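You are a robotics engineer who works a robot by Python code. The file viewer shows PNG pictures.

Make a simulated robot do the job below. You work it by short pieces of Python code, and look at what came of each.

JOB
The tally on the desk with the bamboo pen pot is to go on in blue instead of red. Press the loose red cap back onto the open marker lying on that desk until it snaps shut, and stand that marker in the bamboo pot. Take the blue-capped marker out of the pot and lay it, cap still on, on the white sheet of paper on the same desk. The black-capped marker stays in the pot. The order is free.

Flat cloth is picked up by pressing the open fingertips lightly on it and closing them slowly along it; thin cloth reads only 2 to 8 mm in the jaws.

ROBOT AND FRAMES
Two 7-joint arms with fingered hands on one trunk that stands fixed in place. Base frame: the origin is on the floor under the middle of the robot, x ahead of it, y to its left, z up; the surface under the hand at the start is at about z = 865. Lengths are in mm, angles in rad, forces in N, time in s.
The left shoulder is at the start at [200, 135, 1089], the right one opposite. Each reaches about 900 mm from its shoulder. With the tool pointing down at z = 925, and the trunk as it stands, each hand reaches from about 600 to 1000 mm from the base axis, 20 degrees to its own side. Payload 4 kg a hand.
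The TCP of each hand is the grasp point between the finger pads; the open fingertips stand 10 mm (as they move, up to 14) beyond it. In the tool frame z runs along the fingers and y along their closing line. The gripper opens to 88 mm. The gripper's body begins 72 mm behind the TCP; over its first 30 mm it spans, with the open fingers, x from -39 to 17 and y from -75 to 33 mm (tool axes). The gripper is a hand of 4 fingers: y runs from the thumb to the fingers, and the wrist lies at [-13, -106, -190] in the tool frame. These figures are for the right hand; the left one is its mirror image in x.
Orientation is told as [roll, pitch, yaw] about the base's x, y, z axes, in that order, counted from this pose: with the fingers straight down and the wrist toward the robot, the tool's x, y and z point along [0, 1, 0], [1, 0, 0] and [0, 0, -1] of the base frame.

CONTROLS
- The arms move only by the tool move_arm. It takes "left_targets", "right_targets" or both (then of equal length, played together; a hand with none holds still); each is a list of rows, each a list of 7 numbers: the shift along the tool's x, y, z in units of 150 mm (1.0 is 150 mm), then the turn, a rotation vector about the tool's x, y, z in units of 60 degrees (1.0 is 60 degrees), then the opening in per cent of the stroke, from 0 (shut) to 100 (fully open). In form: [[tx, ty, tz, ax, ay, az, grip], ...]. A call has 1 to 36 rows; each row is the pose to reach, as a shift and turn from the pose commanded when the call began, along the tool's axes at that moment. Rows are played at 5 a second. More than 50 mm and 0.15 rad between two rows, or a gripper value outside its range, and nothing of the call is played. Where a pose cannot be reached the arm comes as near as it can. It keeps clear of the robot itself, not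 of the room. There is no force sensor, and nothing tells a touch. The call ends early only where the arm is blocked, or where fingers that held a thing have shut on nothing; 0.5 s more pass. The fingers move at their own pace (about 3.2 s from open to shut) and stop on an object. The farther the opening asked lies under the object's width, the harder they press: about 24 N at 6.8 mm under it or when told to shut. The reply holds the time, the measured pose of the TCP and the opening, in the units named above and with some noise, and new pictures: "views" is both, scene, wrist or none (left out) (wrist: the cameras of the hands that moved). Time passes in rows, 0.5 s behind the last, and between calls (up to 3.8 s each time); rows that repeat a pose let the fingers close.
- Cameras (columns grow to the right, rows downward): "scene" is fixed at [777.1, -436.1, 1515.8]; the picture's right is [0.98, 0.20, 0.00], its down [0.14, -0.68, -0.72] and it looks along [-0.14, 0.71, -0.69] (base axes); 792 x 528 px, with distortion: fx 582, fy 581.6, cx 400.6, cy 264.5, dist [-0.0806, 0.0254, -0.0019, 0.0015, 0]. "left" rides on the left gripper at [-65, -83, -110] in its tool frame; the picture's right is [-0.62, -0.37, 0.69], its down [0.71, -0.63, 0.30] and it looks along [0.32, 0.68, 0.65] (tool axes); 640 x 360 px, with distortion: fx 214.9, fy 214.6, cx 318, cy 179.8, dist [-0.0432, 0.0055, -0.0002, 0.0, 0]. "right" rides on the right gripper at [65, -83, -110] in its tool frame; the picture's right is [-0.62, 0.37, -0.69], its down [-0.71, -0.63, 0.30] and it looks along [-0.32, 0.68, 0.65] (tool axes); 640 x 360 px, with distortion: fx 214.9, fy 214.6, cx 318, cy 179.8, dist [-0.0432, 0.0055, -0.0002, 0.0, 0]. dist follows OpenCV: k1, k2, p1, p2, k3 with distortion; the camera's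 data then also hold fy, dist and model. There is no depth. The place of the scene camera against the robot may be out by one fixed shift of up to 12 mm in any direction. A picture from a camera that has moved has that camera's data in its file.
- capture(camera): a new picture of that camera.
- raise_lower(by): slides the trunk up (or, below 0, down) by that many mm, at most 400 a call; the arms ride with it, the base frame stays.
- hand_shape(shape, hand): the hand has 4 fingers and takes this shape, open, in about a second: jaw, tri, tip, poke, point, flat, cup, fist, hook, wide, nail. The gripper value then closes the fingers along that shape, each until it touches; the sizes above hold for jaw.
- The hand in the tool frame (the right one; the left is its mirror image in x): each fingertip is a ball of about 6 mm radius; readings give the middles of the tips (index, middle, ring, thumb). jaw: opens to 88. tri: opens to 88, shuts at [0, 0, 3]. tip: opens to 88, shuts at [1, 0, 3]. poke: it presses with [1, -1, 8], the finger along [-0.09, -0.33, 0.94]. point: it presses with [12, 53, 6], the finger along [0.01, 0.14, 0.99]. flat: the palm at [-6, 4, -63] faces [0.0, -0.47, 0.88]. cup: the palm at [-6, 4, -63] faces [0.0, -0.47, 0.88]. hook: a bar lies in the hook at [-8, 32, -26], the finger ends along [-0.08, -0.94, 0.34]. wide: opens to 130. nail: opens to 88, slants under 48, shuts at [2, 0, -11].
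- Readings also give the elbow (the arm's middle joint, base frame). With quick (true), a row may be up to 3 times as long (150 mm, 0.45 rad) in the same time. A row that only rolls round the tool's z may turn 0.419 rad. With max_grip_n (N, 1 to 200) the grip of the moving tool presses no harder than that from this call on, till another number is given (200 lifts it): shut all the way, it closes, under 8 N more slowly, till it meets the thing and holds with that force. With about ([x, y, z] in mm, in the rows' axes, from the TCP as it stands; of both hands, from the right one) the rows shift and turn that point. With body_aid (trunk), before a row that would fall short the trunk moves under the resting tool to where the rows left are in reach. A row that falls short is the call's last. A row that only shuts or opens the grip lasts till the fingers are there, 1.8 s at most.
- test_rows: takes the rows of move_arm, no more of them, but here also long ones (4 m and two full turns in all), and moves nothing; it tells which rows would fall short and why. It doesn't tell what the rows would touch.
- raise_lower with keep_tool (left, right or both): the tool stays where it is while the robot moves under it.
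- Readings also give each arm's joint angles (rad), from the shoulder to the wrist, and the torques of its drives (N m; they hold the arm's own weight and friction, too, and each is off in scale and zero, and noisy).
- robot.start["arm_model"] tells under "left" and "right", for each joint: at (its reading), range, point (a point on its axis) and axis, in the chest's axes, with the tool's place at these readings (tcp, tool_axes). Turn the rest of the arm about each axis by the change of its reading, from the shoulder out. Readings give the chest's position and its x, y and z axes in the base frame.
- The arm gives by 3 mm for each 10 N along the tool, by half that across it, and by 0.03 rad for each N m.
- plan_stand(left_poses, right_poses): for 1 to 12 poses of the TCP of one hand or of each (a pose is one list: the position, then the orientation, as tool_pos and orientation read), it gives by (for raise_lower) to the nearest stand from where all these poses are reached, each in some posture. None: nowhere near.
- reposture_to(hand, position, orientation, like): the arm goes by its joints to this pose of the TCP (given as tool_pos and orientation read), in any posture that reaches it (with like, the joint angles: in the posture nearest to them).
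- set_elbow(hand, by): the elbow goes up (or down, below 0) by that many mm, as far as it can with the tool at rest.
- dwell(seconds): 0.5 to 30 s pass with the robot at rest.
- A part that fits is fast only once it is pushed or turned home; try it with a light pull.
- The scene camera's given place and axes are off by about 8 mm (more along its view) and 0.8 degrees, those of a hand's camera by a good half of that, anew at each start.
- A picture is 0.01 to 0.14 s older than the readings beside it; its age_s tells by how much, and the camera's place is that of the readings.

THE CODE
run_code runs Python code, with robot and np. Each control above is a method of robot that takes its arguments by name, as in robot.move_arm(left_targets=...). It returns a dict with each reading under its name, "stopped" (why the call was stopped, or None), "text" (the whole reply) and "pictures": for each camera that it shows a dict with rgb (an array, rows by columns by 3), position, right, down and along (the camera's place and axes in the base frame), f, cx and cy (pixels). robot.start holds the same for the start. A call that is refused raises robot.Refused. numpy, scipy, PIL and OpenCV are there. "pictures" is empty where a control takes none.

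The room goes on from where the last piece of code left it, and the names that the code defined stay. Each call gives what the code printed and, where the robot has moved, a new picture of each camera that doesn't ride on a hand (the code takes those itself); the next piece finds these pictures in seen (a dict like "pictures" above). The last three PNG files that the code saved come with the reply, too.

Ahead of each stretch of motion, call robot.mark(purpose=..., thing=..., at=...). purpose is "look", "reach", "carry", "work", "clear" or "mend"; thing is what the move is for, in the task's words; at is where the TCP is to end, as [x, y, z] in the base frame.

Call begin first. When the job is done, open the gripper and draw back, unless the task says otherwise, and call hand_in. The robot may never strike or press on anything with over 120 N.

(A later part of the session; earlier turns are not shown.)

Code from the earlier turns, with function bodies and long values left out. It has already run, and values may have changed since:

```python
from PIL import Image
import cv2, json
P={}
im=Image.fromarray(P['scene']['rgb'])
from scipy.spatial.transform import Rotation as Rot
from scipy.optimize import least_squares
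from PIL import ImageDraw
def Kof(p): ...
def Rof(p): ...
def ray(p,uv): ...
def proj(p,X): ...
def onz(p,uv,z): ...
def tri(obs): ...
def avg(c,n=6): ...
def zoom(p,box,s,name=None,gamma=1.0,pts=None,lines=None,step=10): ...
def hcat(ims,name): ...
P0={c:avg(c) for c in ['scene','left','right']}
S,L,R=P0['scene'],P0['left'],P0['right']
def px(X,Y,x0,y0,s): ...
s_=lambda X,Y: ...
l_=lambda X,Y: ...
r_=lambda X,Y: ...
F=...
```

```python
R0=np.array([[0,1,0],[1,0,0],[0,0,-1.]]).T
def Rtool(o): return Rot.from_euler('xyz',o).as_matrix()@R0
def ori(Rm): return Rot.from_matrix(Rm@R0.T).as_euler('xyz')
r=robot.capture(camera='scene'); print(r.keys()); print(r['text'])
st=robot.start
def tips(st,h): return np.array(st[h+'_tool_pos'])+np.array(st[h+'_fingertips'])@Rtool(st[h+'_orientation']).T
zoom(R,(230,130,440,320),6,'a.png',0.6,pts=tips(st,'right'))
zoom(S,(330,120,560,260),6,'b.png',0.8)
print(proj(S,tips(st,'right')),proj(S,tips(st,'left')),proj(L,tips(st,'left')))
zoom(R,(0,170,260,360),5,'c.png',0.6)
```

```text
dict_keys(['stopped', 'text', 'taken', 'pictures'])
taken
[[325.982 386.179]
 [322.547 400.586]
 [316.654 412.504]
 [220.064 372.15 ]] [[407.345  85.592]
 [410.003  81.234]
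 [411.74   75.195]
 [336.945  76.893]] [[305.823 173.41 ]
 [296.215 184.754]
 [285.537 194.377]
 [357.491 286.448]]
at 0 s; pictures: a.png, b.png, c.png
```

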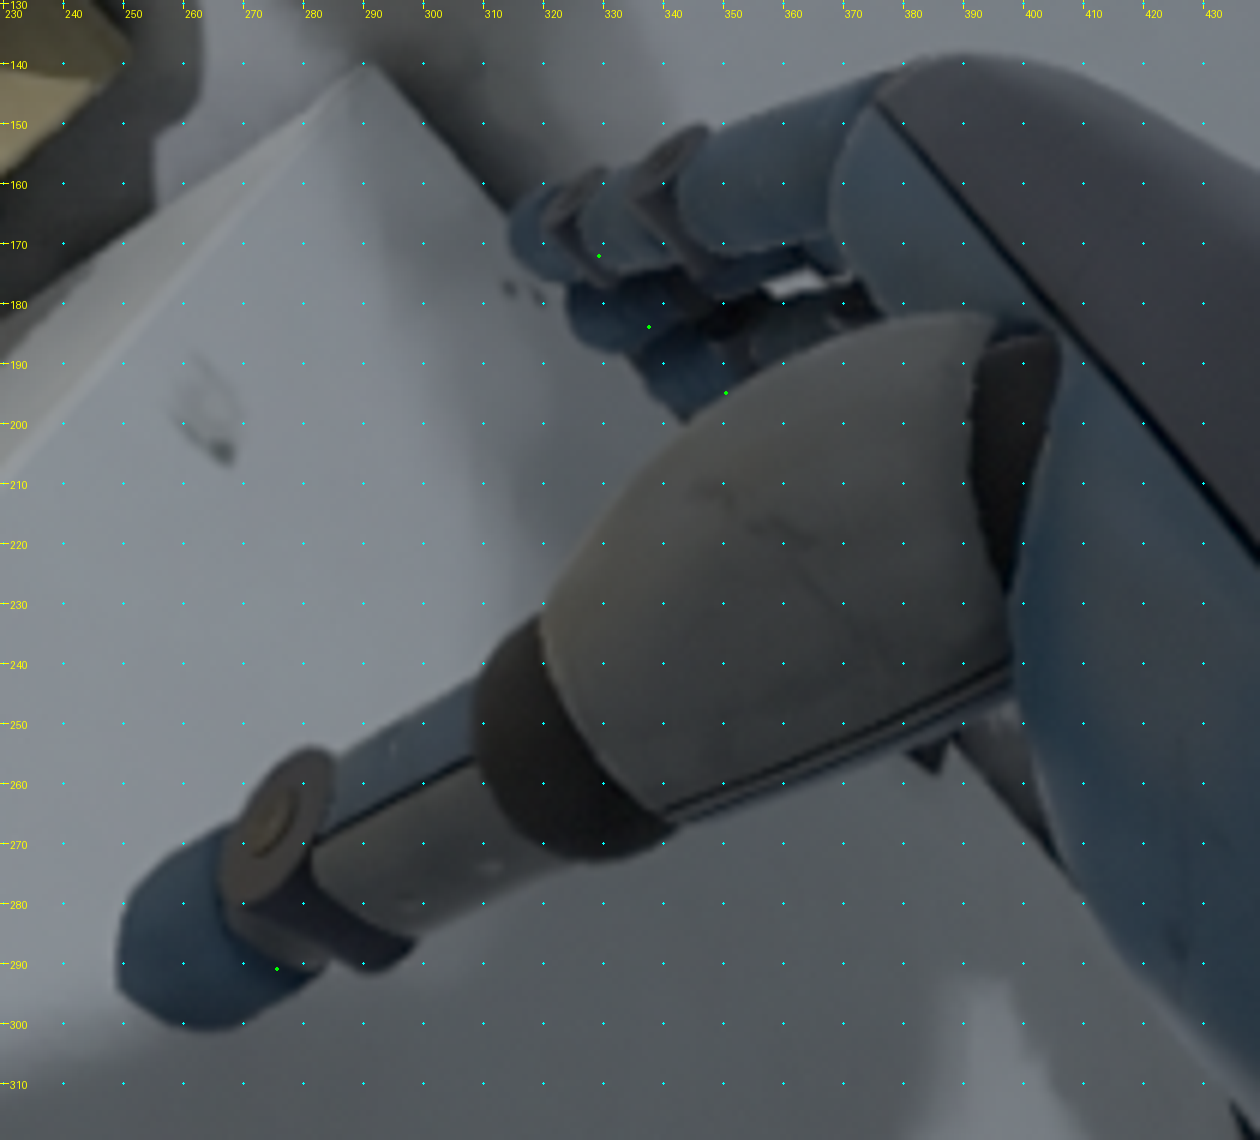

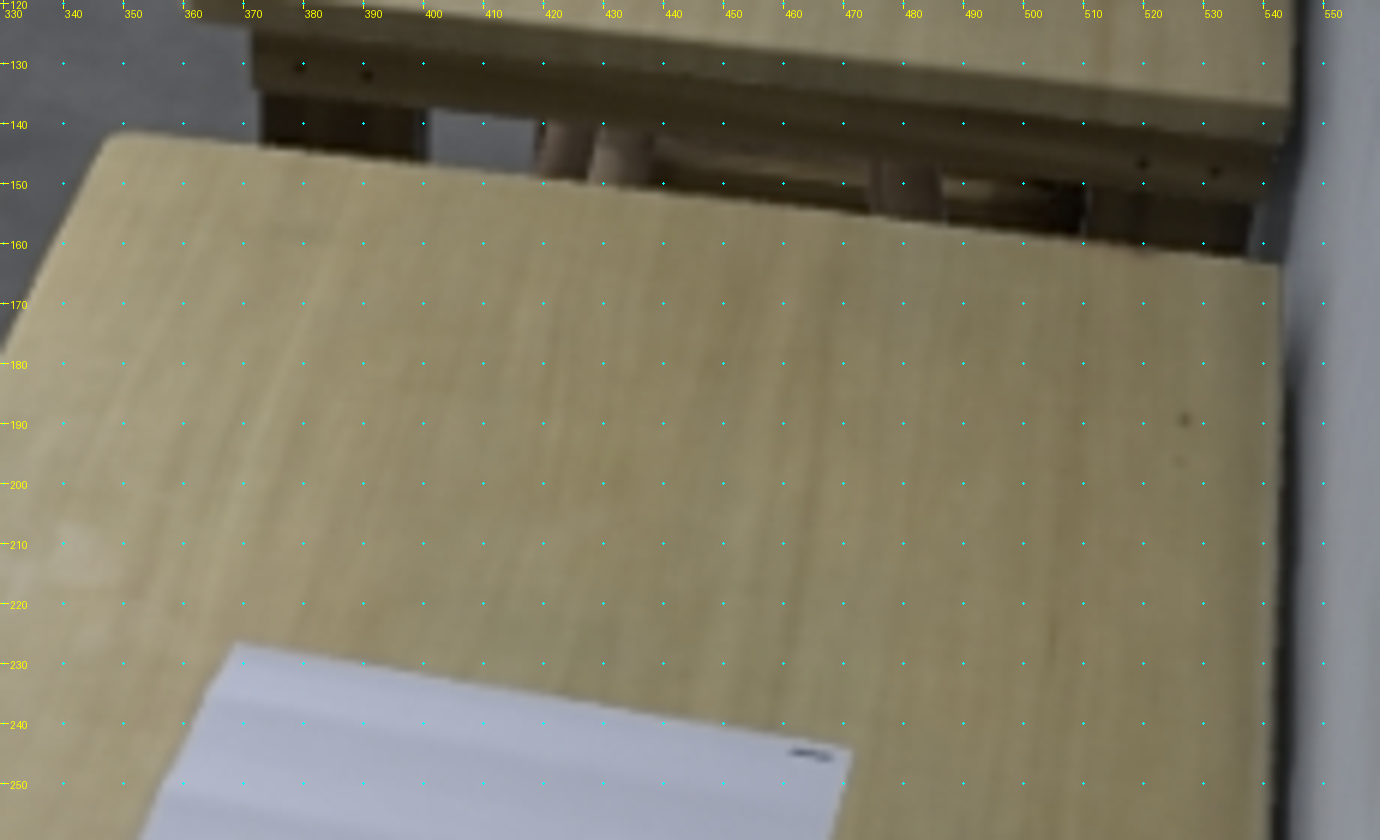

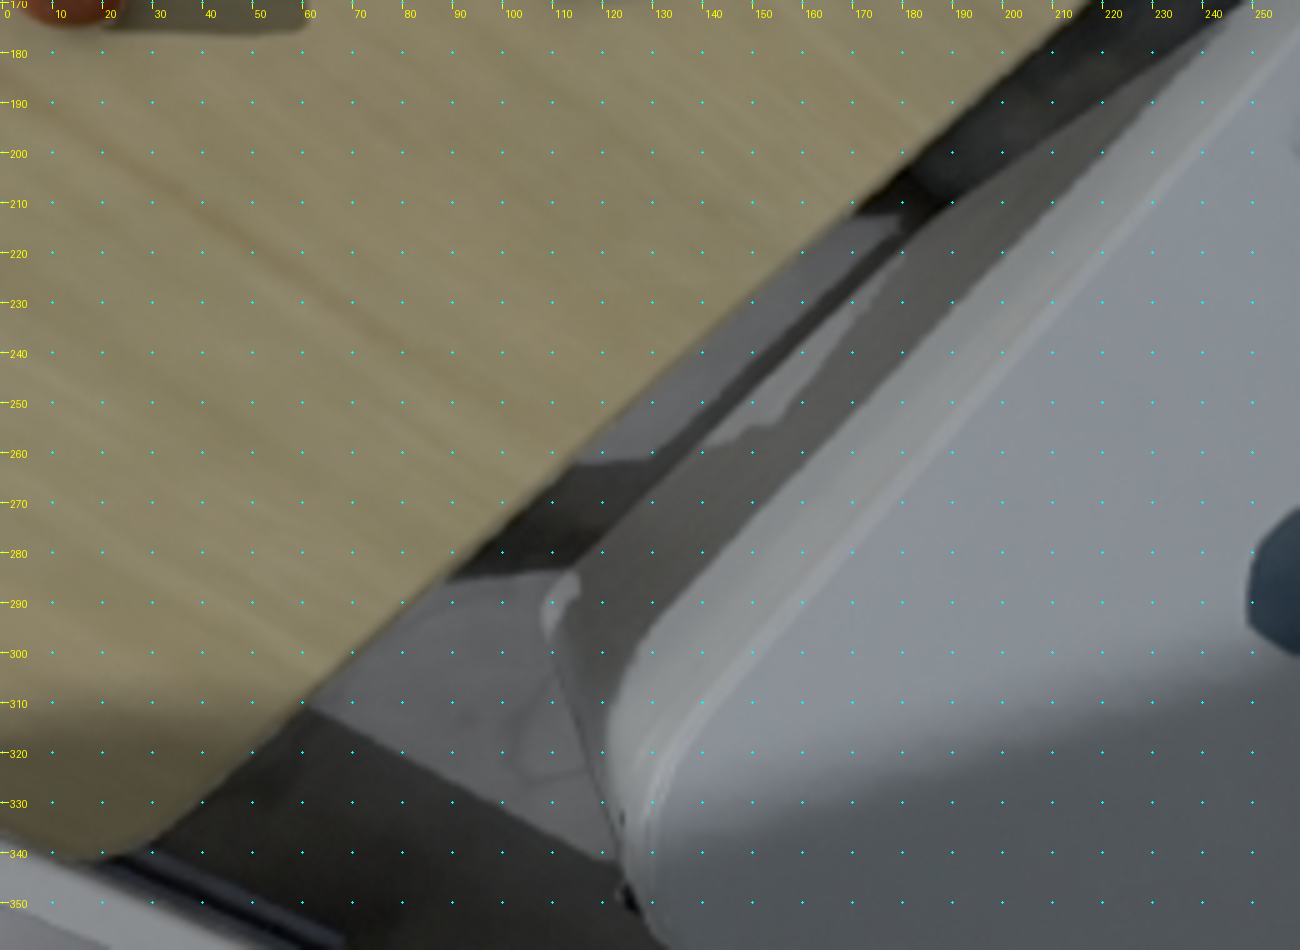

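```python
for c in P0: P0[c]['cam']=c
CAL={c:np.zeros(6) for c in ['scene','left','right']}
def corr(p,cal=None):
    c=(cal or CAL)[p['cam']]; q=dict(p); Rm=Rof(p)
    q['position']=np.array(p['position'])+Rm.T@c[:3]
    Rn=Rot.from_rotvec(c[3:]).as_matrix()@Rm
    q['right'],q['down'],q['along']=Rn; return q
def fproj(p,X):
    c=(np.atleast_2d(X)-p['position'])@np.array([p['right'],p['down'],p['along']]).T
    x=c[:,0]/c[:,2];y=c[:,1]/c[:,2];k1,k2,p1,p2,_=p['dist'];r2=x*x+y*y;g=1+k1*r2+k2*r2*r2
    return np.stack([p['f']*(x*g+2*p1*x*y+p2*(r2+2*x*x))+p['cx'],p['fy']*(y*g+p1*(r2+2*y*y)+2*p2*x*y)+p['cy']],1)
OBS=[]  # (pic,name,uv,sigma)
for k,v in F.items():
    for p,u in zip((S,L,R),v):
        if u: OBS.append((p,k,u,0.4 if k.startswith('paper') else 0.8))
l2=lambda X,Y:px(X,Y,220,130,6); s2=lambda X,Y:px(X,Y,330,120,6)
OBS+=[(S,'paperFL',s2(853,748),.5),(L,'paperFL',l2(879,651),.5),(S,'paperNL',s2(234,642),.5),(L,'paperNL',l2(1161,1153),.5),(S,'staple',s2(811,755),.5),(L,'staple',l2(903,668),.5)]
s3=lambda X,Y:px(X,Y,100,250,6); s4=lambda X,Y:px(X,Y,180,0,5); r2=lambda X,Y:px(X,Y,230,130,6)
TR=np.array([[5,49,2],[-9,50,3],[-23,50,0],[0,-50,1.]]); TL=TR*[-1,1,1]
def pose(st,h): return np.array(st[h+'_tool_pos'],float),Rtool(st[h+'_orientation'])
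TOBS=[] # (pic,hand,pose,local,uv,sigma)
pr,pl=pose(st,'right'),pose(st,'left')
TOBS+=[(S,'right',pr,TR[3],s3(608,738),1.5),(S,'right',pr,TR[2],s3(1205,992),1.5),(S,'left',pl,TL[3],s4(717,372),1.),(S,'left',pl,TL[0],s4(1080,416),1.)]
TOBS+=[(L,'left',pl,TL[0],l2(553,259),1.5),(L,'left',pl,TL[1],l2(500,333),1.5),(L,'left',pl,TL[2],l2(423,388),1.5),(L,'left',pl,TL[3],l2(880,968),3)]
TOBS+=[(R,'right',pr,TR[0],r2(556,234),1.5),(R,'right',pr,TR[1],r2(611,310),1.5),(R,'right',pr,TR[3],r2(205,940),3)]
ONDESK={'paperFR':0.3,'paperNR':0.3,'spot':0,'tip':9,'butt':9}
PT={}
def BA(verbose=True):
    global CAL,PT,ZD,TOFF
    names=sorted({o[1] for o in OBS if sum(q[1]==o[1] for q in OBS)>1})
    X0=[PT[n] if n in PT else tri([(corr(o[0]),o[2]) for o in OBS if o[1]==n])[0] for n in names]
    def un(x): return {c:x[6*i:6*i+6]*[1,1,1,.001,.001,.001] for i,c in enumerate(['scene','left','right'])},x[18],x[19:22],dict(zip(names,x[22:].reshape(-1,3)))
    def res(x,show=False):
        cal,zd,to,pt=un(x); out=[]; cache={}
        def C(p):
            if id(p) not in cache: cache[id(p)]=corr(p,cal)
            return cache[id(p)]
        for p,n,uv,sg in OBS:
            if n in pt:
                e=fproj(C(p),pt[n])[0]-uv; out+=list(e/sg)
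                if show and np.abs(e/sg).max()>1.5: print(p['cam'],n,e)
        for p,h,(t,Rm),loc,uv,sg in TOBS:
            e=fproj(C(p),t+Rm@(loc+to*[1 if h=='right' else -1,1,1]))[0]-uv; out+=list(e/sg)
            if show and np.abs(e/sg).max()>1.2: print(p['cam'],h,loc,e)
        out+=list(x[0:3]/9)+list(x[3:6]/10)+list(x[6:9]/3.5)+list(x[9:12]/6)+list(x[12:15]/3.5)+list(x[15:18]/6)+list(to/[1,1,2])
        for n,hh in ONDESK.items():
            if n in pt: out.append((pt[n][2]-zd-hh)/.5)
        return np.array(out)
    x0=np.r_[np.concatenate([CAL[c]*[1,1,1,1000,1000,1000] for c in ['scene','left','right']]),757,0,0,0,np.ravel(X0)]
    s=least_squares(res,x0,loss='soft_l1',f_scale=1.5); CAL,ZD,TOFF,PT=un(s.x)
    sd=np.sqrt(np.diag(np.linalg.inv(s.jac.T@s.jac)))
    if verbose:
        res(s.x,True); print('cost',s.cost,'ZD',ZD,sd[18],'toff',TOFF)
        for i,c in enumerate(CAL): print(c,s.x[6*i:6*i+6],sd[6*i:6*i+6])
        for i,n in enumerate(names): print(n,PT[n].round(1),sd[22+3*i:25+3*i].round(1))
BA()
d=lambda a,b:np.linalg.norm(PT[a]-PT[b])
print(d('paperFR','paperNR'),d('paperFL','paperNL'),d('paperFR','paperFL'),d('paperNL','paperNR'),d('tip','butt'))
```

```text
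cost 7.176438701715968 ZD 748.5446652267534 4.137353764767874 toff [ 0.763 -0.241  0.519]
scene [  7.879  -0.565   9.682   2.112 -10.674   2.037] [3.053 3.476 3.993 4.619 4.297 3.303]
left [-3.474  0.257  2.232 -2.327  3.82   0.529] [1.729 1.463 1.962 4.484 4.346 3.465]
right [ 4.814  2.719 -0.016  2.006  0.32   0.543] [1.756 1.553 1.998 4.45  4.438 3.582]
blacktop [807.8  28.5 898.9] [2.2 1.4 3.1]
bluetop [823.7  35.4 899.3] [2.3 1.5 3.1]
butt [637.1  10.6 757.5] [2.  1.6 4.1]
captop [560.6  71.5 784.2] [1.8 1.7 4.1]
paperFL [765.  433.2 750.8] [2.9 4.3 5.6]
paperFR [746.6 136.9 748.9] [2.3 1.9 4.1]
paperNL [554.6 445.4 750.1] [2.3 4.7 6.4]
paperNR [536.4 150.7 748.9] [1.9 1.8 4.2]
spot [571.8  97.6 748.6] [2.  1.9 4.2]
staple [751.8 428.2 749.8] [2.8 4.2 5.6]
tip [739.2  91.  757.4] [2.4 1.8 4.2]
210.70619500809786 210.75017119189772 296.9025240581614 295.3034335388809 130.01524113872426
at 0 s; pictures: none, as the robot has not moved
```

```python
Sc,Lc,Rc=[corr(p) for p in (S,L,R)]
U=lambda v:np.array(v,float)/np.linalg.norm(v)
def circ(c,r,n=(0,0,1),N=60):
    n=U(n);a=U(np.cross(n,[1,0.1,0.03]));b=np.cross(n,a);t=np.linspace(0,2*np.pi,N)
    return np.array(c)+r*(np.outer(np.cos(t),a)+np.outer(np.sin(t),b))
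def cyl(p,A,B,r,r2=None):
    A=np.array(A);B=np.array(B);r2=r if r2 is None else r2
    n=U(np.cross(B-A,A-p['position']))
    return [circ(A,r,B-A),circ(B,r2,B-A),[A+r*n,B+r2*n],[A-r*n,B-r2*n]]
inner=[(Sc,s_(*u)) for u in [(1075,555),(1095,630),(1170,698),(1260,714),(1350,690),(1410,590),(1370,490),(1300,440),(1100,480)]]+[(Rc,r_(*u)) for u in [(1231,280),(1260,360),(1330,413),(1400,427),(1450,405),(1464,360),(1430,285),(1350,230)]]+[(Lc,l_(*u)) for u in [(378,185),(350,135),(300,127),(230,148),(160,205),(340,250),(270,305),(200,322)]]
f=lambda x:[np.linalg.norm(onz(p,u,x[2])[:2]-x[:2])-x[3] for p,u in inner]
s=least_squares(f,[830,0,845,37]);print(s.x,np.round(s.fun,1));POT=s.x
def pl_n(p,a,b): return U(np.cross(ray(p,a)[1],ray(p,b)[1]))
ns=[pl_n(Sc,s_(1160,296),s_(1161,660)),pl_n(Rc,r_(1272,168),r_(1270,330))]
a=U(np.cross(*ns));a*=np.sign(a[2]);print('black',a); aK=a
ns=[pl_n(Sc,s_(1238,281),s_(1239,700)),pl_n(Rc,r_(1323,200),r_(1316,380)),pl_n(Lc,l_(133,243),l_(165,282))]
a=np.linalg.svd(np.array(ns)*[[3],[1],[.5]])[2][-1];a*=np.sign(a[2]);print('blue',a); aB=a
def ov(p): return [circ(POT[:3],POT[3]),circ(POT[:3],POT[3]+5),circ([*POT[:2],ZD],POT[3]+5)]+cyl(p,PT['bluetop'],PT['bluetop']-42*aB,8.5,9.3)+cyl(p,PT['blacktop'],PT['blacktop']-42*aK,8.5,9.3)+cyl(p,PT['bluetop']-42*aB,PT['bluetop']-146*aB,9.3)
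hcat([zoom(Sc,(450,350,540,490),7,None,.7,lines=ov(Sc)),zoom(Lc,(440,35,510,120),7,None,.7,lines=ov(Lc)),zoom(Rc,(180,50,255,145),7,None,.7,lines=ov(Rc))],'a.png')
print('bottoms',PT['bluetop']-146*aB,PT['blacktop']-146*aK)
for uv in [(349,141),(199,459),(543,164),(532,480),(538,330)]: print(uv,onz(Sc,uv,ZD))
for uv in [(200,471),(350,499),(165,510)]: print(uv,onz(Sc,uv,865))
for uv in [(291,139),(130,340),(200,235)]: print(uv,onz(Rc,uv,865))
m=U(PT['tip']-PT['butt'])
def ov2(p): return cyl(p,PT['butt'],PT['butt']+104*m,9.2)+cyl(p,PT['captop'],[*PT['captop'][:2],ZD],8.5,9.3)
zoom(Sc,(300,350,440,430),10,'b.png',.7,lines=ov2(Sc));zoom(Rc,(0,90,150,185),10,'c.png',.7,lines=ov2(Rc))
```

```text
[833.289  -4.409 852.736  36.45 ] [-0.8  0.2  0.9 -0.2  0.1  0.1 -0.5 -0.6 -0.9  0.5  1.  -0.3 -1.2 -0.4  1.2  2.7  1.8  0.8  1.   0.4 -1.4 -3.9 -1.2  0.5  0.3]
black [-0.135  0.315  0.939]
blue [-0.146  0.291  0.946]
bottoms [845.041  -7.101 761.235] [827.607 -17.509 761.747]
(349, 141) [433.636 751.443 748.545]
(199, 459) [434.954 -96.77  748.545]
(543, 164) [899.187 748.272 748.545]
(532, 480) [898.467 -34.534 748.545]
(538, 330) [898.804 239.754 748.545]
(200, 471) [ 495.935 -161.513  865.   ]
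(350, 499) [ 678.073 -157.644  865.   ]
(165, 510) [ 476.661 -214.399  865.   ]
(291, 139) [ 878.844 -152.612  865.   ]
(130, 340) [ 486.796 -166.304  865.   ]
(200, 235) [ 610.178 -147.674  865.   ]
at 0 s; pictures: a.png, b.png, c.png
```

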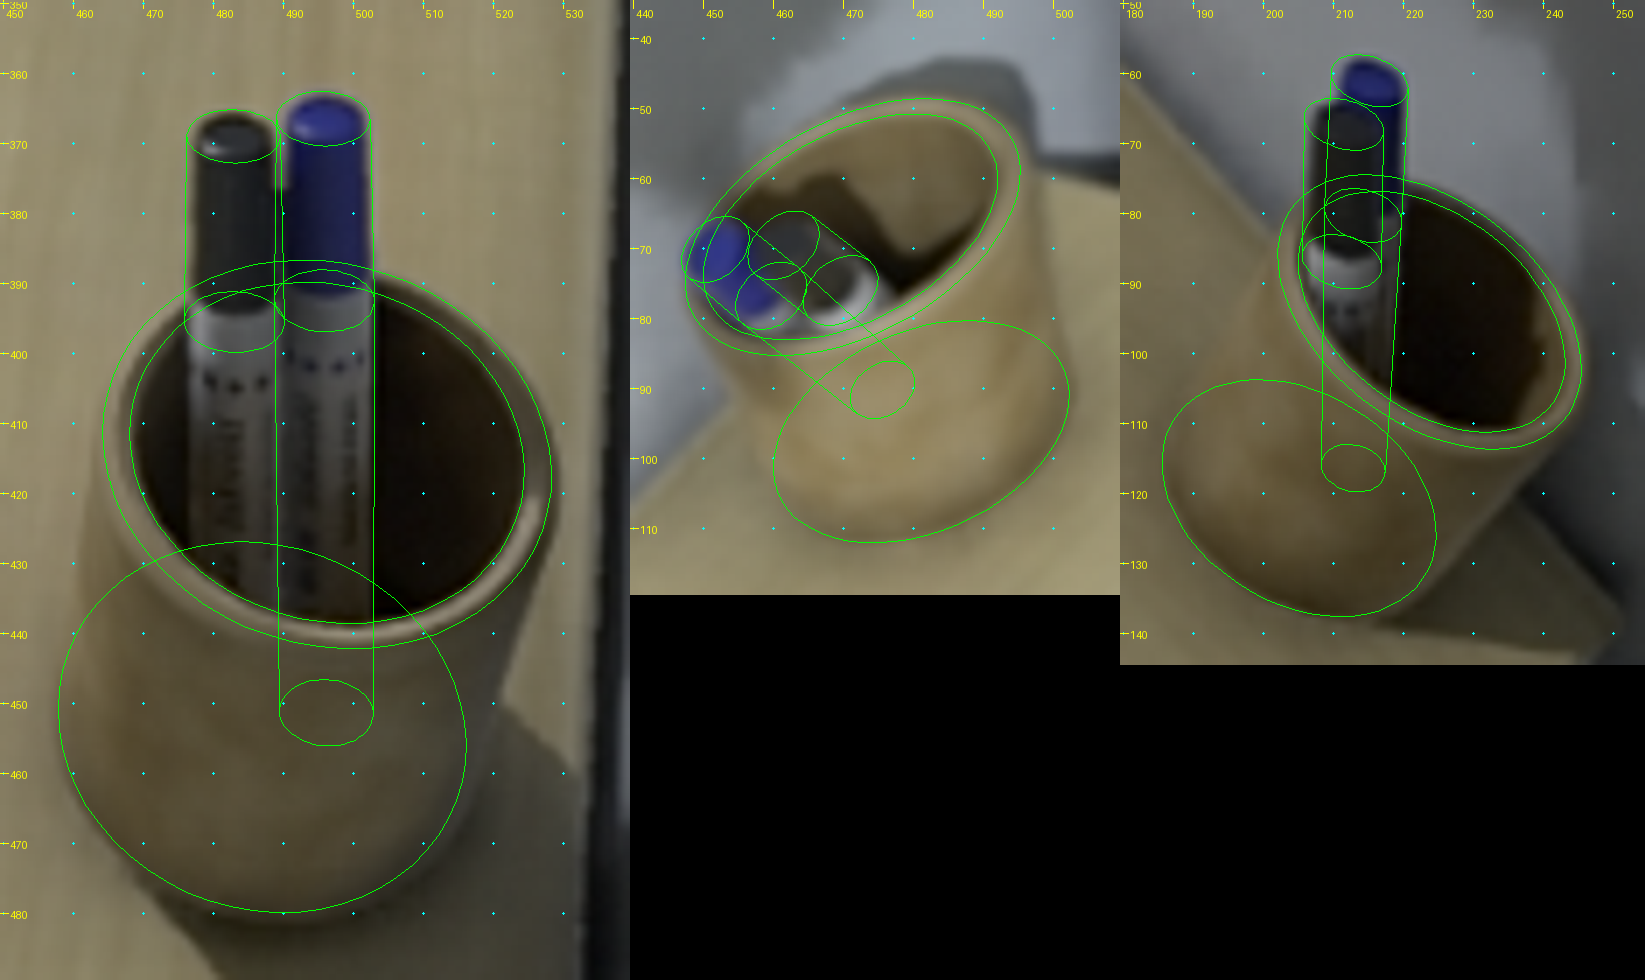

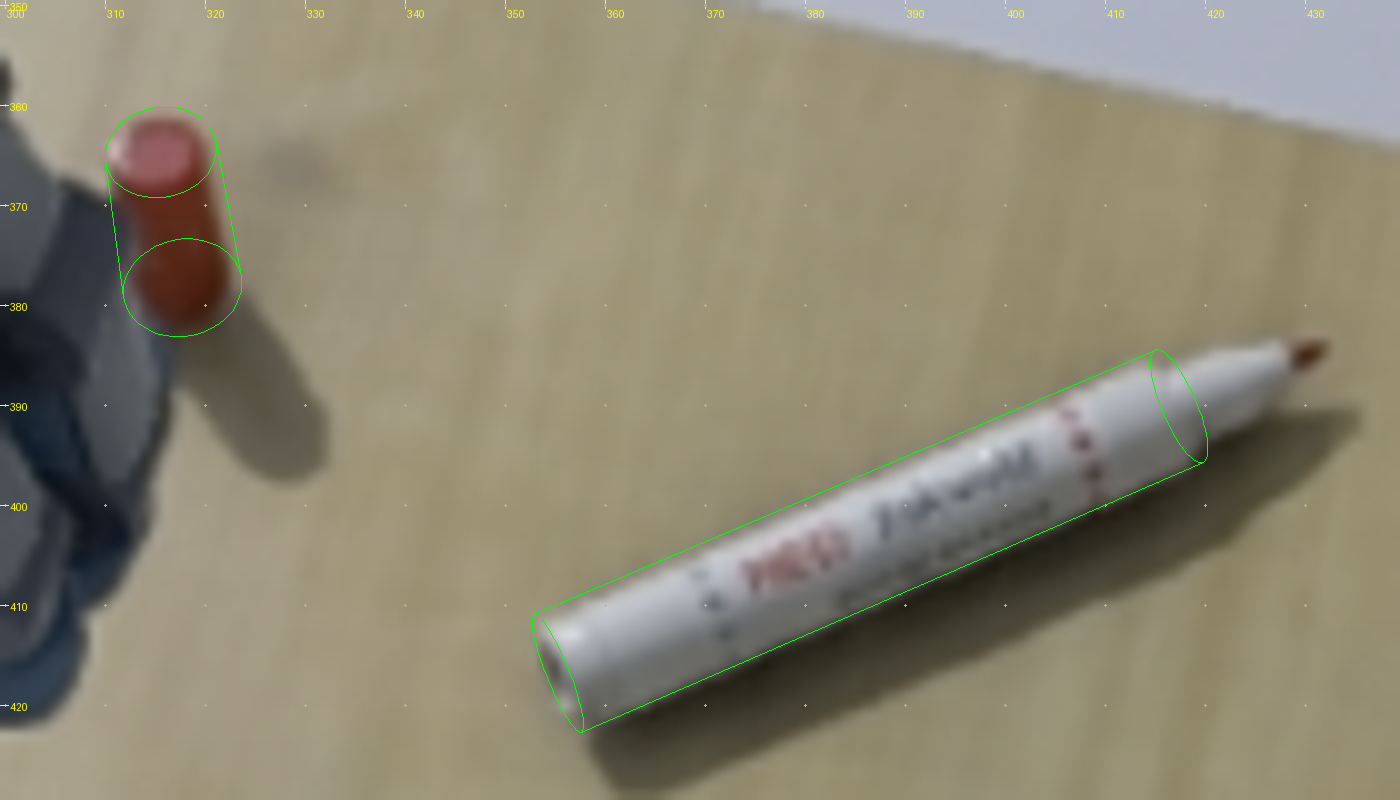

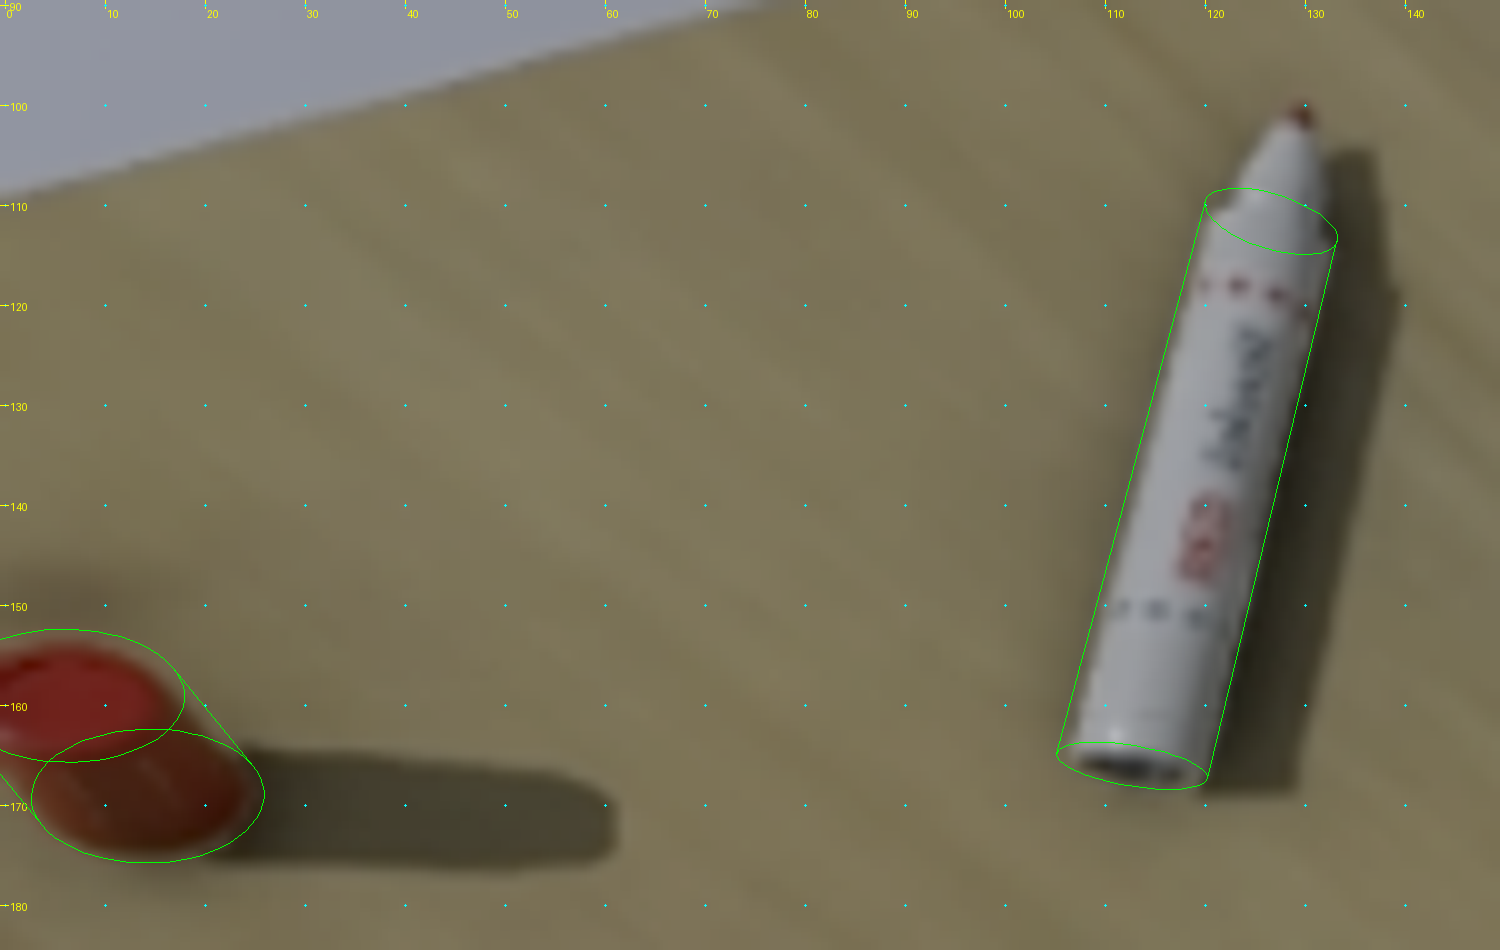

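```python
robot.mark(purpose='reach',thing='blue-capped marker',at=[825,32,888])
r=robot.hand_shape(shape='tip',hand='left'); print(r['text']); st=r
def snap(c,n=4):
    p=avg(c,n);p['cam']=c;return p
l=snap('left');s1=snap('scene')
zoom(l,(180,110,440,340),5,'a.png',.7);zoom(s1,(280,0,440,110),8,'b.png',.7)
```

```text
time_s: 0.9
left_tool_pos: [595.4, 276.3, 1158.5]
left_orientation: [-0.001, 0.0, 0.001]
left_grip_width: 88.0
left_shape: tip
left_fingertips: [[0.6, 49.2, 1.6], [7.6, -3.1, -35.1], [21.4, -6.8, -42.3], [-0.3, -49.2, 1.2]]
left_joint angles: [0.412, -0.047, -0.075, 2.053, 0.508, 0.611, -0.831]
left_joint torques: [-0.03, -6.24, -0.01, -5.66, 0.29, -0.3, -0.06]
left_elbow: [218.4, 146.7, 1450.5]
right_tool_pos: [602.6, -160.7, 1078.2]
right_orientation: [0.001, 0.002, 0.0]
right_grip_width: 87.6
right_shape: jaw
right_fingertips: [[5.7, 49.9, 1.3], [-8.4, 50.7, 3.2], [-23.3, 50.2, -0.5], [-0.2, -50.2, 0.7]]
right_joint angles: [0.024, -0.014, -0.103, 2.293, 0.33, 0.234, -0.424]
right_joint torques: [0.13, -7.19, -0.18, -5.77, 0.02, -0.4, 0.03]
right_elbow: [231.3, -137.7, 1448.6]
trunk travel left (down, up): [-544.0, 226.0]
chest position: [201.7, 0.7, 1088.9]
chest axes: [[1.0, 0.0, -0.0012], [0.0, 1.0, -0.0001], [0.0012, 0.0001, 1.0]]
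at 1 s; pictures: scene, a.png, b.png
```

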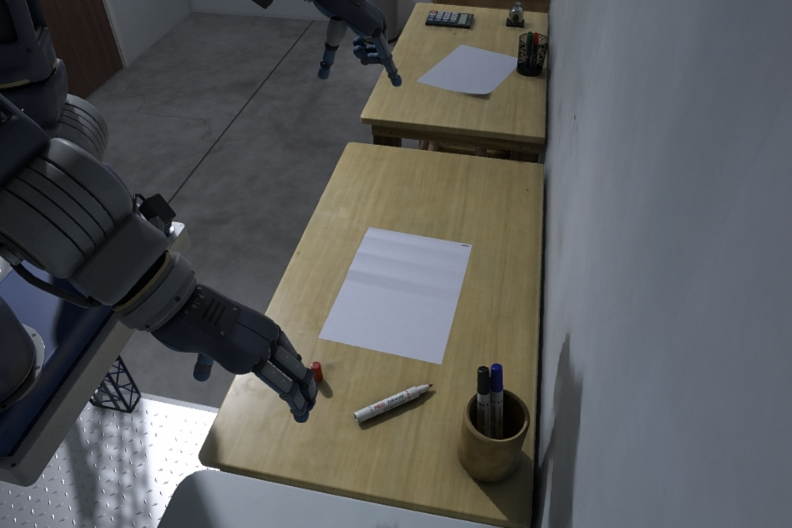

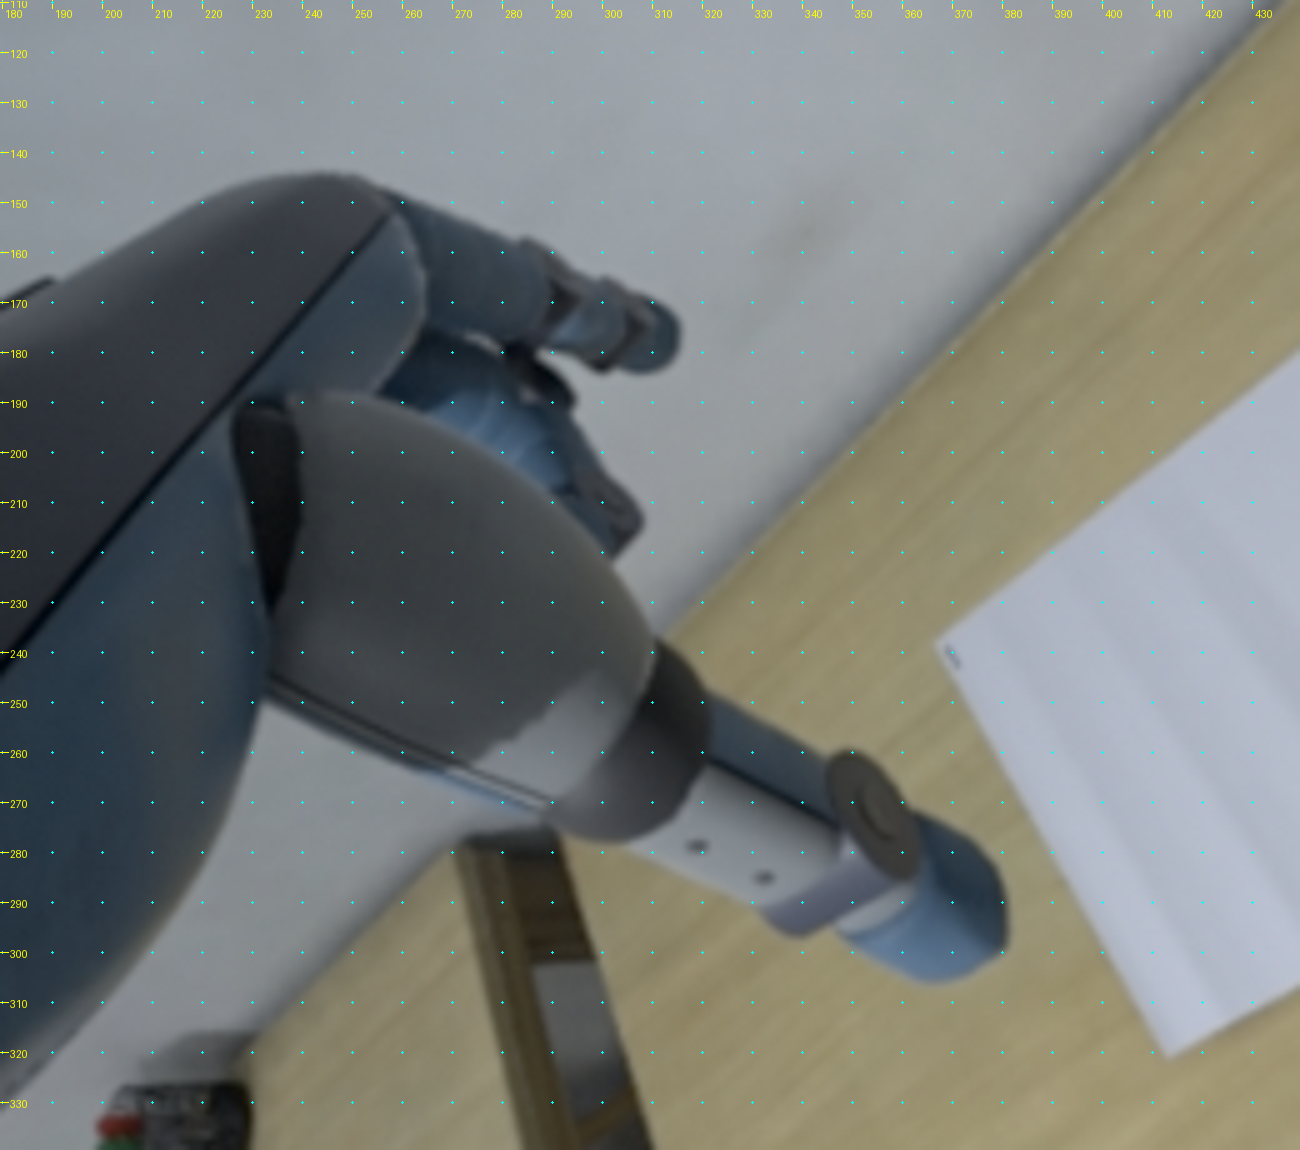

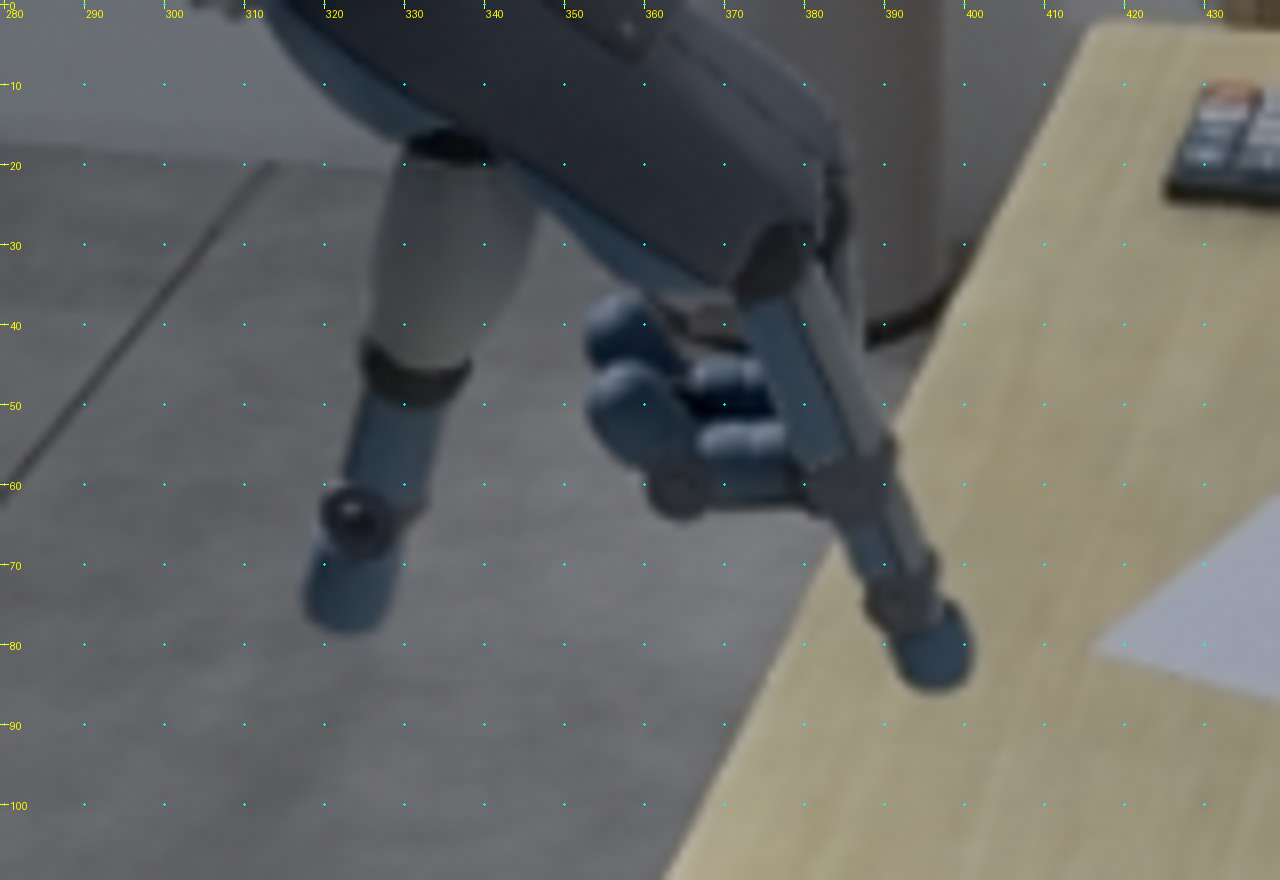

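```python
from scipy.interpolate import PchipInterpolator, CubicSpline
from scipy.spatial.transform import Slerp
CMD={'left':[np.array([595.2,276.3,1158.5]),Rtool([0,0,0]),100.],'right':[np.array([602.4,-160.7,1078.2]),Rtool([0,0,0]),100.]}
def G(mm): return float(np.clip(mm/88*100,0,100))
def dense(h,wps,blend=0.12):
    W=[CMD[h]]+[list(w) for w in wps]
    for i in range(1,len(W)):
        for j in range(3):
            if W[i][j] is None: W[i][j]=W[i-1][j]
    Pp=np.array([w[0] for w in W],float);Rr=Rot.from_matrix([w[1] for w in W]);g=np.array([w[2] for w in W],float)
    d=[max(np.linalg.norm(Pp[i+1]-Pp[i])/45,(Rr[i].inv()*Rr[i+1]).magnitude()/.135,1e-3) for i in range(len(W)-1)]
    t=np.r_[0,np.cumsum(d)];T=t[-1];t/=T;sl=Slerp(t,Rr)
    def f(u):
        w=min(blend,u,1-u); us=np.clip(np.linspace(u-w,u+w,15),0,1)
        return [np.array([np.interp(us,t,Pp[:,k]).mean() for k in range(3)]),sl(us).mean().as_matrix(),float(np.interp(u,t,g))]
    return f,T
def ease(n):
    k=min(3,n/3); x=(np.arange(n)+.5); v=np.minimum(1,np.minimum(x,n-x)/k); return np.clip(np.cumsum(v)/v.sum(),0,1)
def path(h,wps,n=None,speed=1.,blend=.12):
    f,T=dense(h,wps,blend); n=n or int(np.ceil(T/speed+3)); return [f(u) for u in ease(n)]
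def rows(h,ps):
    p0,Rm,_=CMD[h]
    return [[*map(float,Rm.T@(p-p0)/150),*map(float,Rot.from_matrix(Rm.T@Rn).as_rotvec()/(np.pi/3)),float(g)] for p,Rn,g in ps]
LOG=[]
def rep(r,hs=('left','right')):
    for h in hs:
        p,Rm=pose(r,h)
        print(h,p,'err',(p-CMD[h][0]).round(1),Rot.from_matrix(Rm@CMD[h][1].T).as_rotvec().round(3),'grip',r[h+'_grip_width'],'tips',r[h+'_fingertips'],'\n   q',r[h+'_joint angles'],'tau',r[h+'_joint torques'],'elbow',r[h+'_elbow'])
def go(left=None,right=None,quiet=False,**kw):
    global st
    a={h+'_targets':rows(h,ps) for h,ps in (('left',left),('right',right)) if ps}
    r=robot.move_arm(**a,**kw); st=r
    for h,ps in (('left',left),('right',right)):
        if ps: CMD[h]=[np.array(ps[-1][0],float),ps[-1][1],ps[-1][2]]
    LOG.append((r,{h:list(CMD[h]) for h in CMD}))
    if r['stopped']: print('STOPPED',r['text'])
    if not quiet:
        print('t',r['time_s'],'chest',r['chest position'],[ln for ln in r['text'].split('\n') if not ln.startswith(('left_','right_','time_s','chest','trunk travel'))]); rep(r,[h for h,ps in (('left',left),('right',right)) if ps])
    return r
def test(left=None,right=None):
    a={h+'_targets':rows(h,ps) for h,ps in (('left',left),('right',right)) if ps}
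    print(robot.test_rows(**a)['text'])
def frame(s,a,t):
    x=s*np.cos(t)+a*np.sin(t); z=s*np.sin(t)-a*np.cos(t); return np.array([x,np.cross(z,x),z]).T
aB=U([-.143,.30,.943]); sB=PT['bluetop']-PT['blacktop']; sB=U(sB-aB*(sB@aB))
tB=np.radians(45); RB=frame(sB,aB,tB); pB=PT['bluetop']-11.5*aB-3*RB[:,2]
yv=lambda d:np.array([np.cos(np.radians(d)),np.sin(np.radians(d)),0])
RLay=frame(np.array([0,0,-1.]),-yv(-110),tB); pLay=np.array([650,265,ZD+12])-57*yv(-110)
Rcap=Rtool([0,0,np.radians(-55)])
def Rup(psi): z=yv(psi);x=np.array([0,0,1.]);return np.array([x,np.cross(z,x),z]).T
RM=Rtool([0,0,np.arctan2(m[1],m[0])-np.pi/2]); pM=PT['butt']+68*m+[0,0,3]
Lp=[(pB,RB),(pB+115*aB,RB),(pLay,RLay),(PT['captop']-[0,0,10],Rcap),(np.array([650,40,1020.]),Rcap),(np.array([843,-15,1020.]),Rcap),(np.array([843,-15,895.]),Rcap)]
Rp=[(pM+[0,0,80],RM),(pM,RM),(np.array([650,40,960.]),Rup(55))]
f_=lambda Ls:[[*map(float,p),*map(float,ori(Rm))] for p,Rm in Ls]
print(robot.plan_stand(left_poses=f_(Lp),right_poses=f_(Rp))['text'])
test(left=[(p,Rm,40) for p,Rm in Lp]); test(right=[(p,Rm,40) for p,Rm in Rp])
print(pB,ori(RB),sB)
```

```text
by: 0.0
every row is in reach
left fingertips at the last pose, as now bent (base frame): [[868.0, -56.0, 894.0], [845.0, -9.0, 932.0], [853.0, 2.0, 938.0], [812.0, 25.0, 895.0]]
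every row is in reach
right fingertips at the last pose, as now bent (base frame): [[690.0, 14.0, 966.0], [692.0, 14.0, 952.0], [690.0, 11.0, 938.0], [609.0, 70.0, 961.0]]
[823.089  31.703 890.411] [ 0.8   -0.339 -1.171] [0.919 0.394 0.014]
at 1 s; pictures: scene
```

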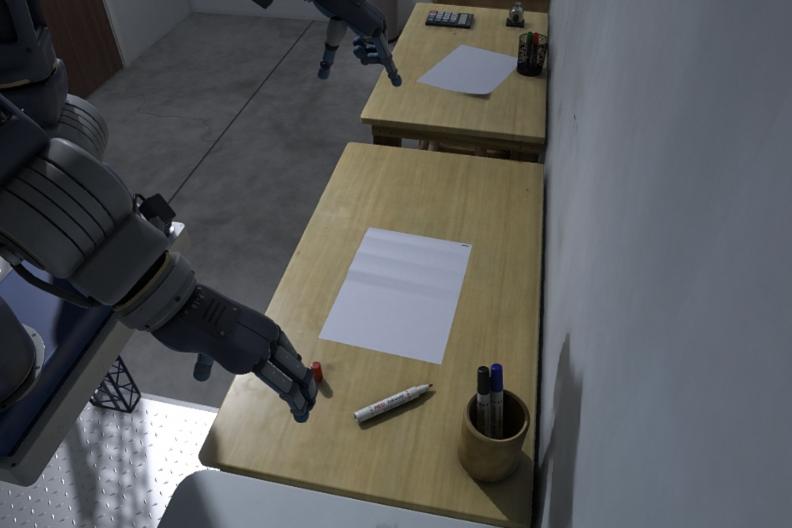

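```python
robot.mark(purpose='reach',thing='blue-capped marker',at=[float(v) for v in pB])
ps=path('left',[(pB+38*aB-10*sB,RB,G(36))])
test(left=ps); print(len(ps))
go(left=ps)
P1={c:snap(c) for c in ['scene','left','right']}; st1=st
tp=tips(st,'left')
zoom(corr(P1['left']),(0,0,640,360),2,'a.png',.7,pts=np.r_[tp,list(PT.values())],step=50)
zoom(corr(P1['scene']),(400,280,560,450),6,'b.png',.7,pts=tp)
zoom(corr(P1['right']),(120,0,280,150),6,'c.png',.7,pts=tp)
```

```text
left hand would fall short: row 11, 12, 13 (row 11: the arm would meet the other arm; short by 4.0 mm and 0.017 rad; another posture of the arm reaches the last pose; with body_aid the robot looks for a place from which the rows are in reach)
left fingertips at the last pose, as now bent (base frame): [[825.0, -4.0, 942.0], [782.0, 43.0, 955.0], [783.0, 52.0, 966.0], [788.0, 82.0, 909.0]]
13
t 4.7 chest [202.0, 0.4, 1088.8] ['left hand out of reach, approached as far as the arm can: row 11 (row 11: the arm would meet the other arm; short by 6.0 mm and 0.017 rad)', "left joints allow a turn about the tool's z of: [0.0, -0.175]"]
left [788.1  57.7 945.2] err [-20.4  18.5  19.1] [-0.038  0.056  0.077] grip 39.3 tips [[-1.5, 24.9, 3.2], [8.0, -2.9, -39.7], [20.1, -5.9, -46.2], [0.0, -26.9, 2.3]] 
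   q [-0.723, 1.007, -0.944, 2.063, 2.599, 1.264, -3.014] tau [-0.16, -14.24, -4.2, -1.94, 0.58, 0.56, -0.03] elbow [456.9, -52.0, 1262.6]
at 5 s; pictures: scene, a.png, b.png, c.png
```

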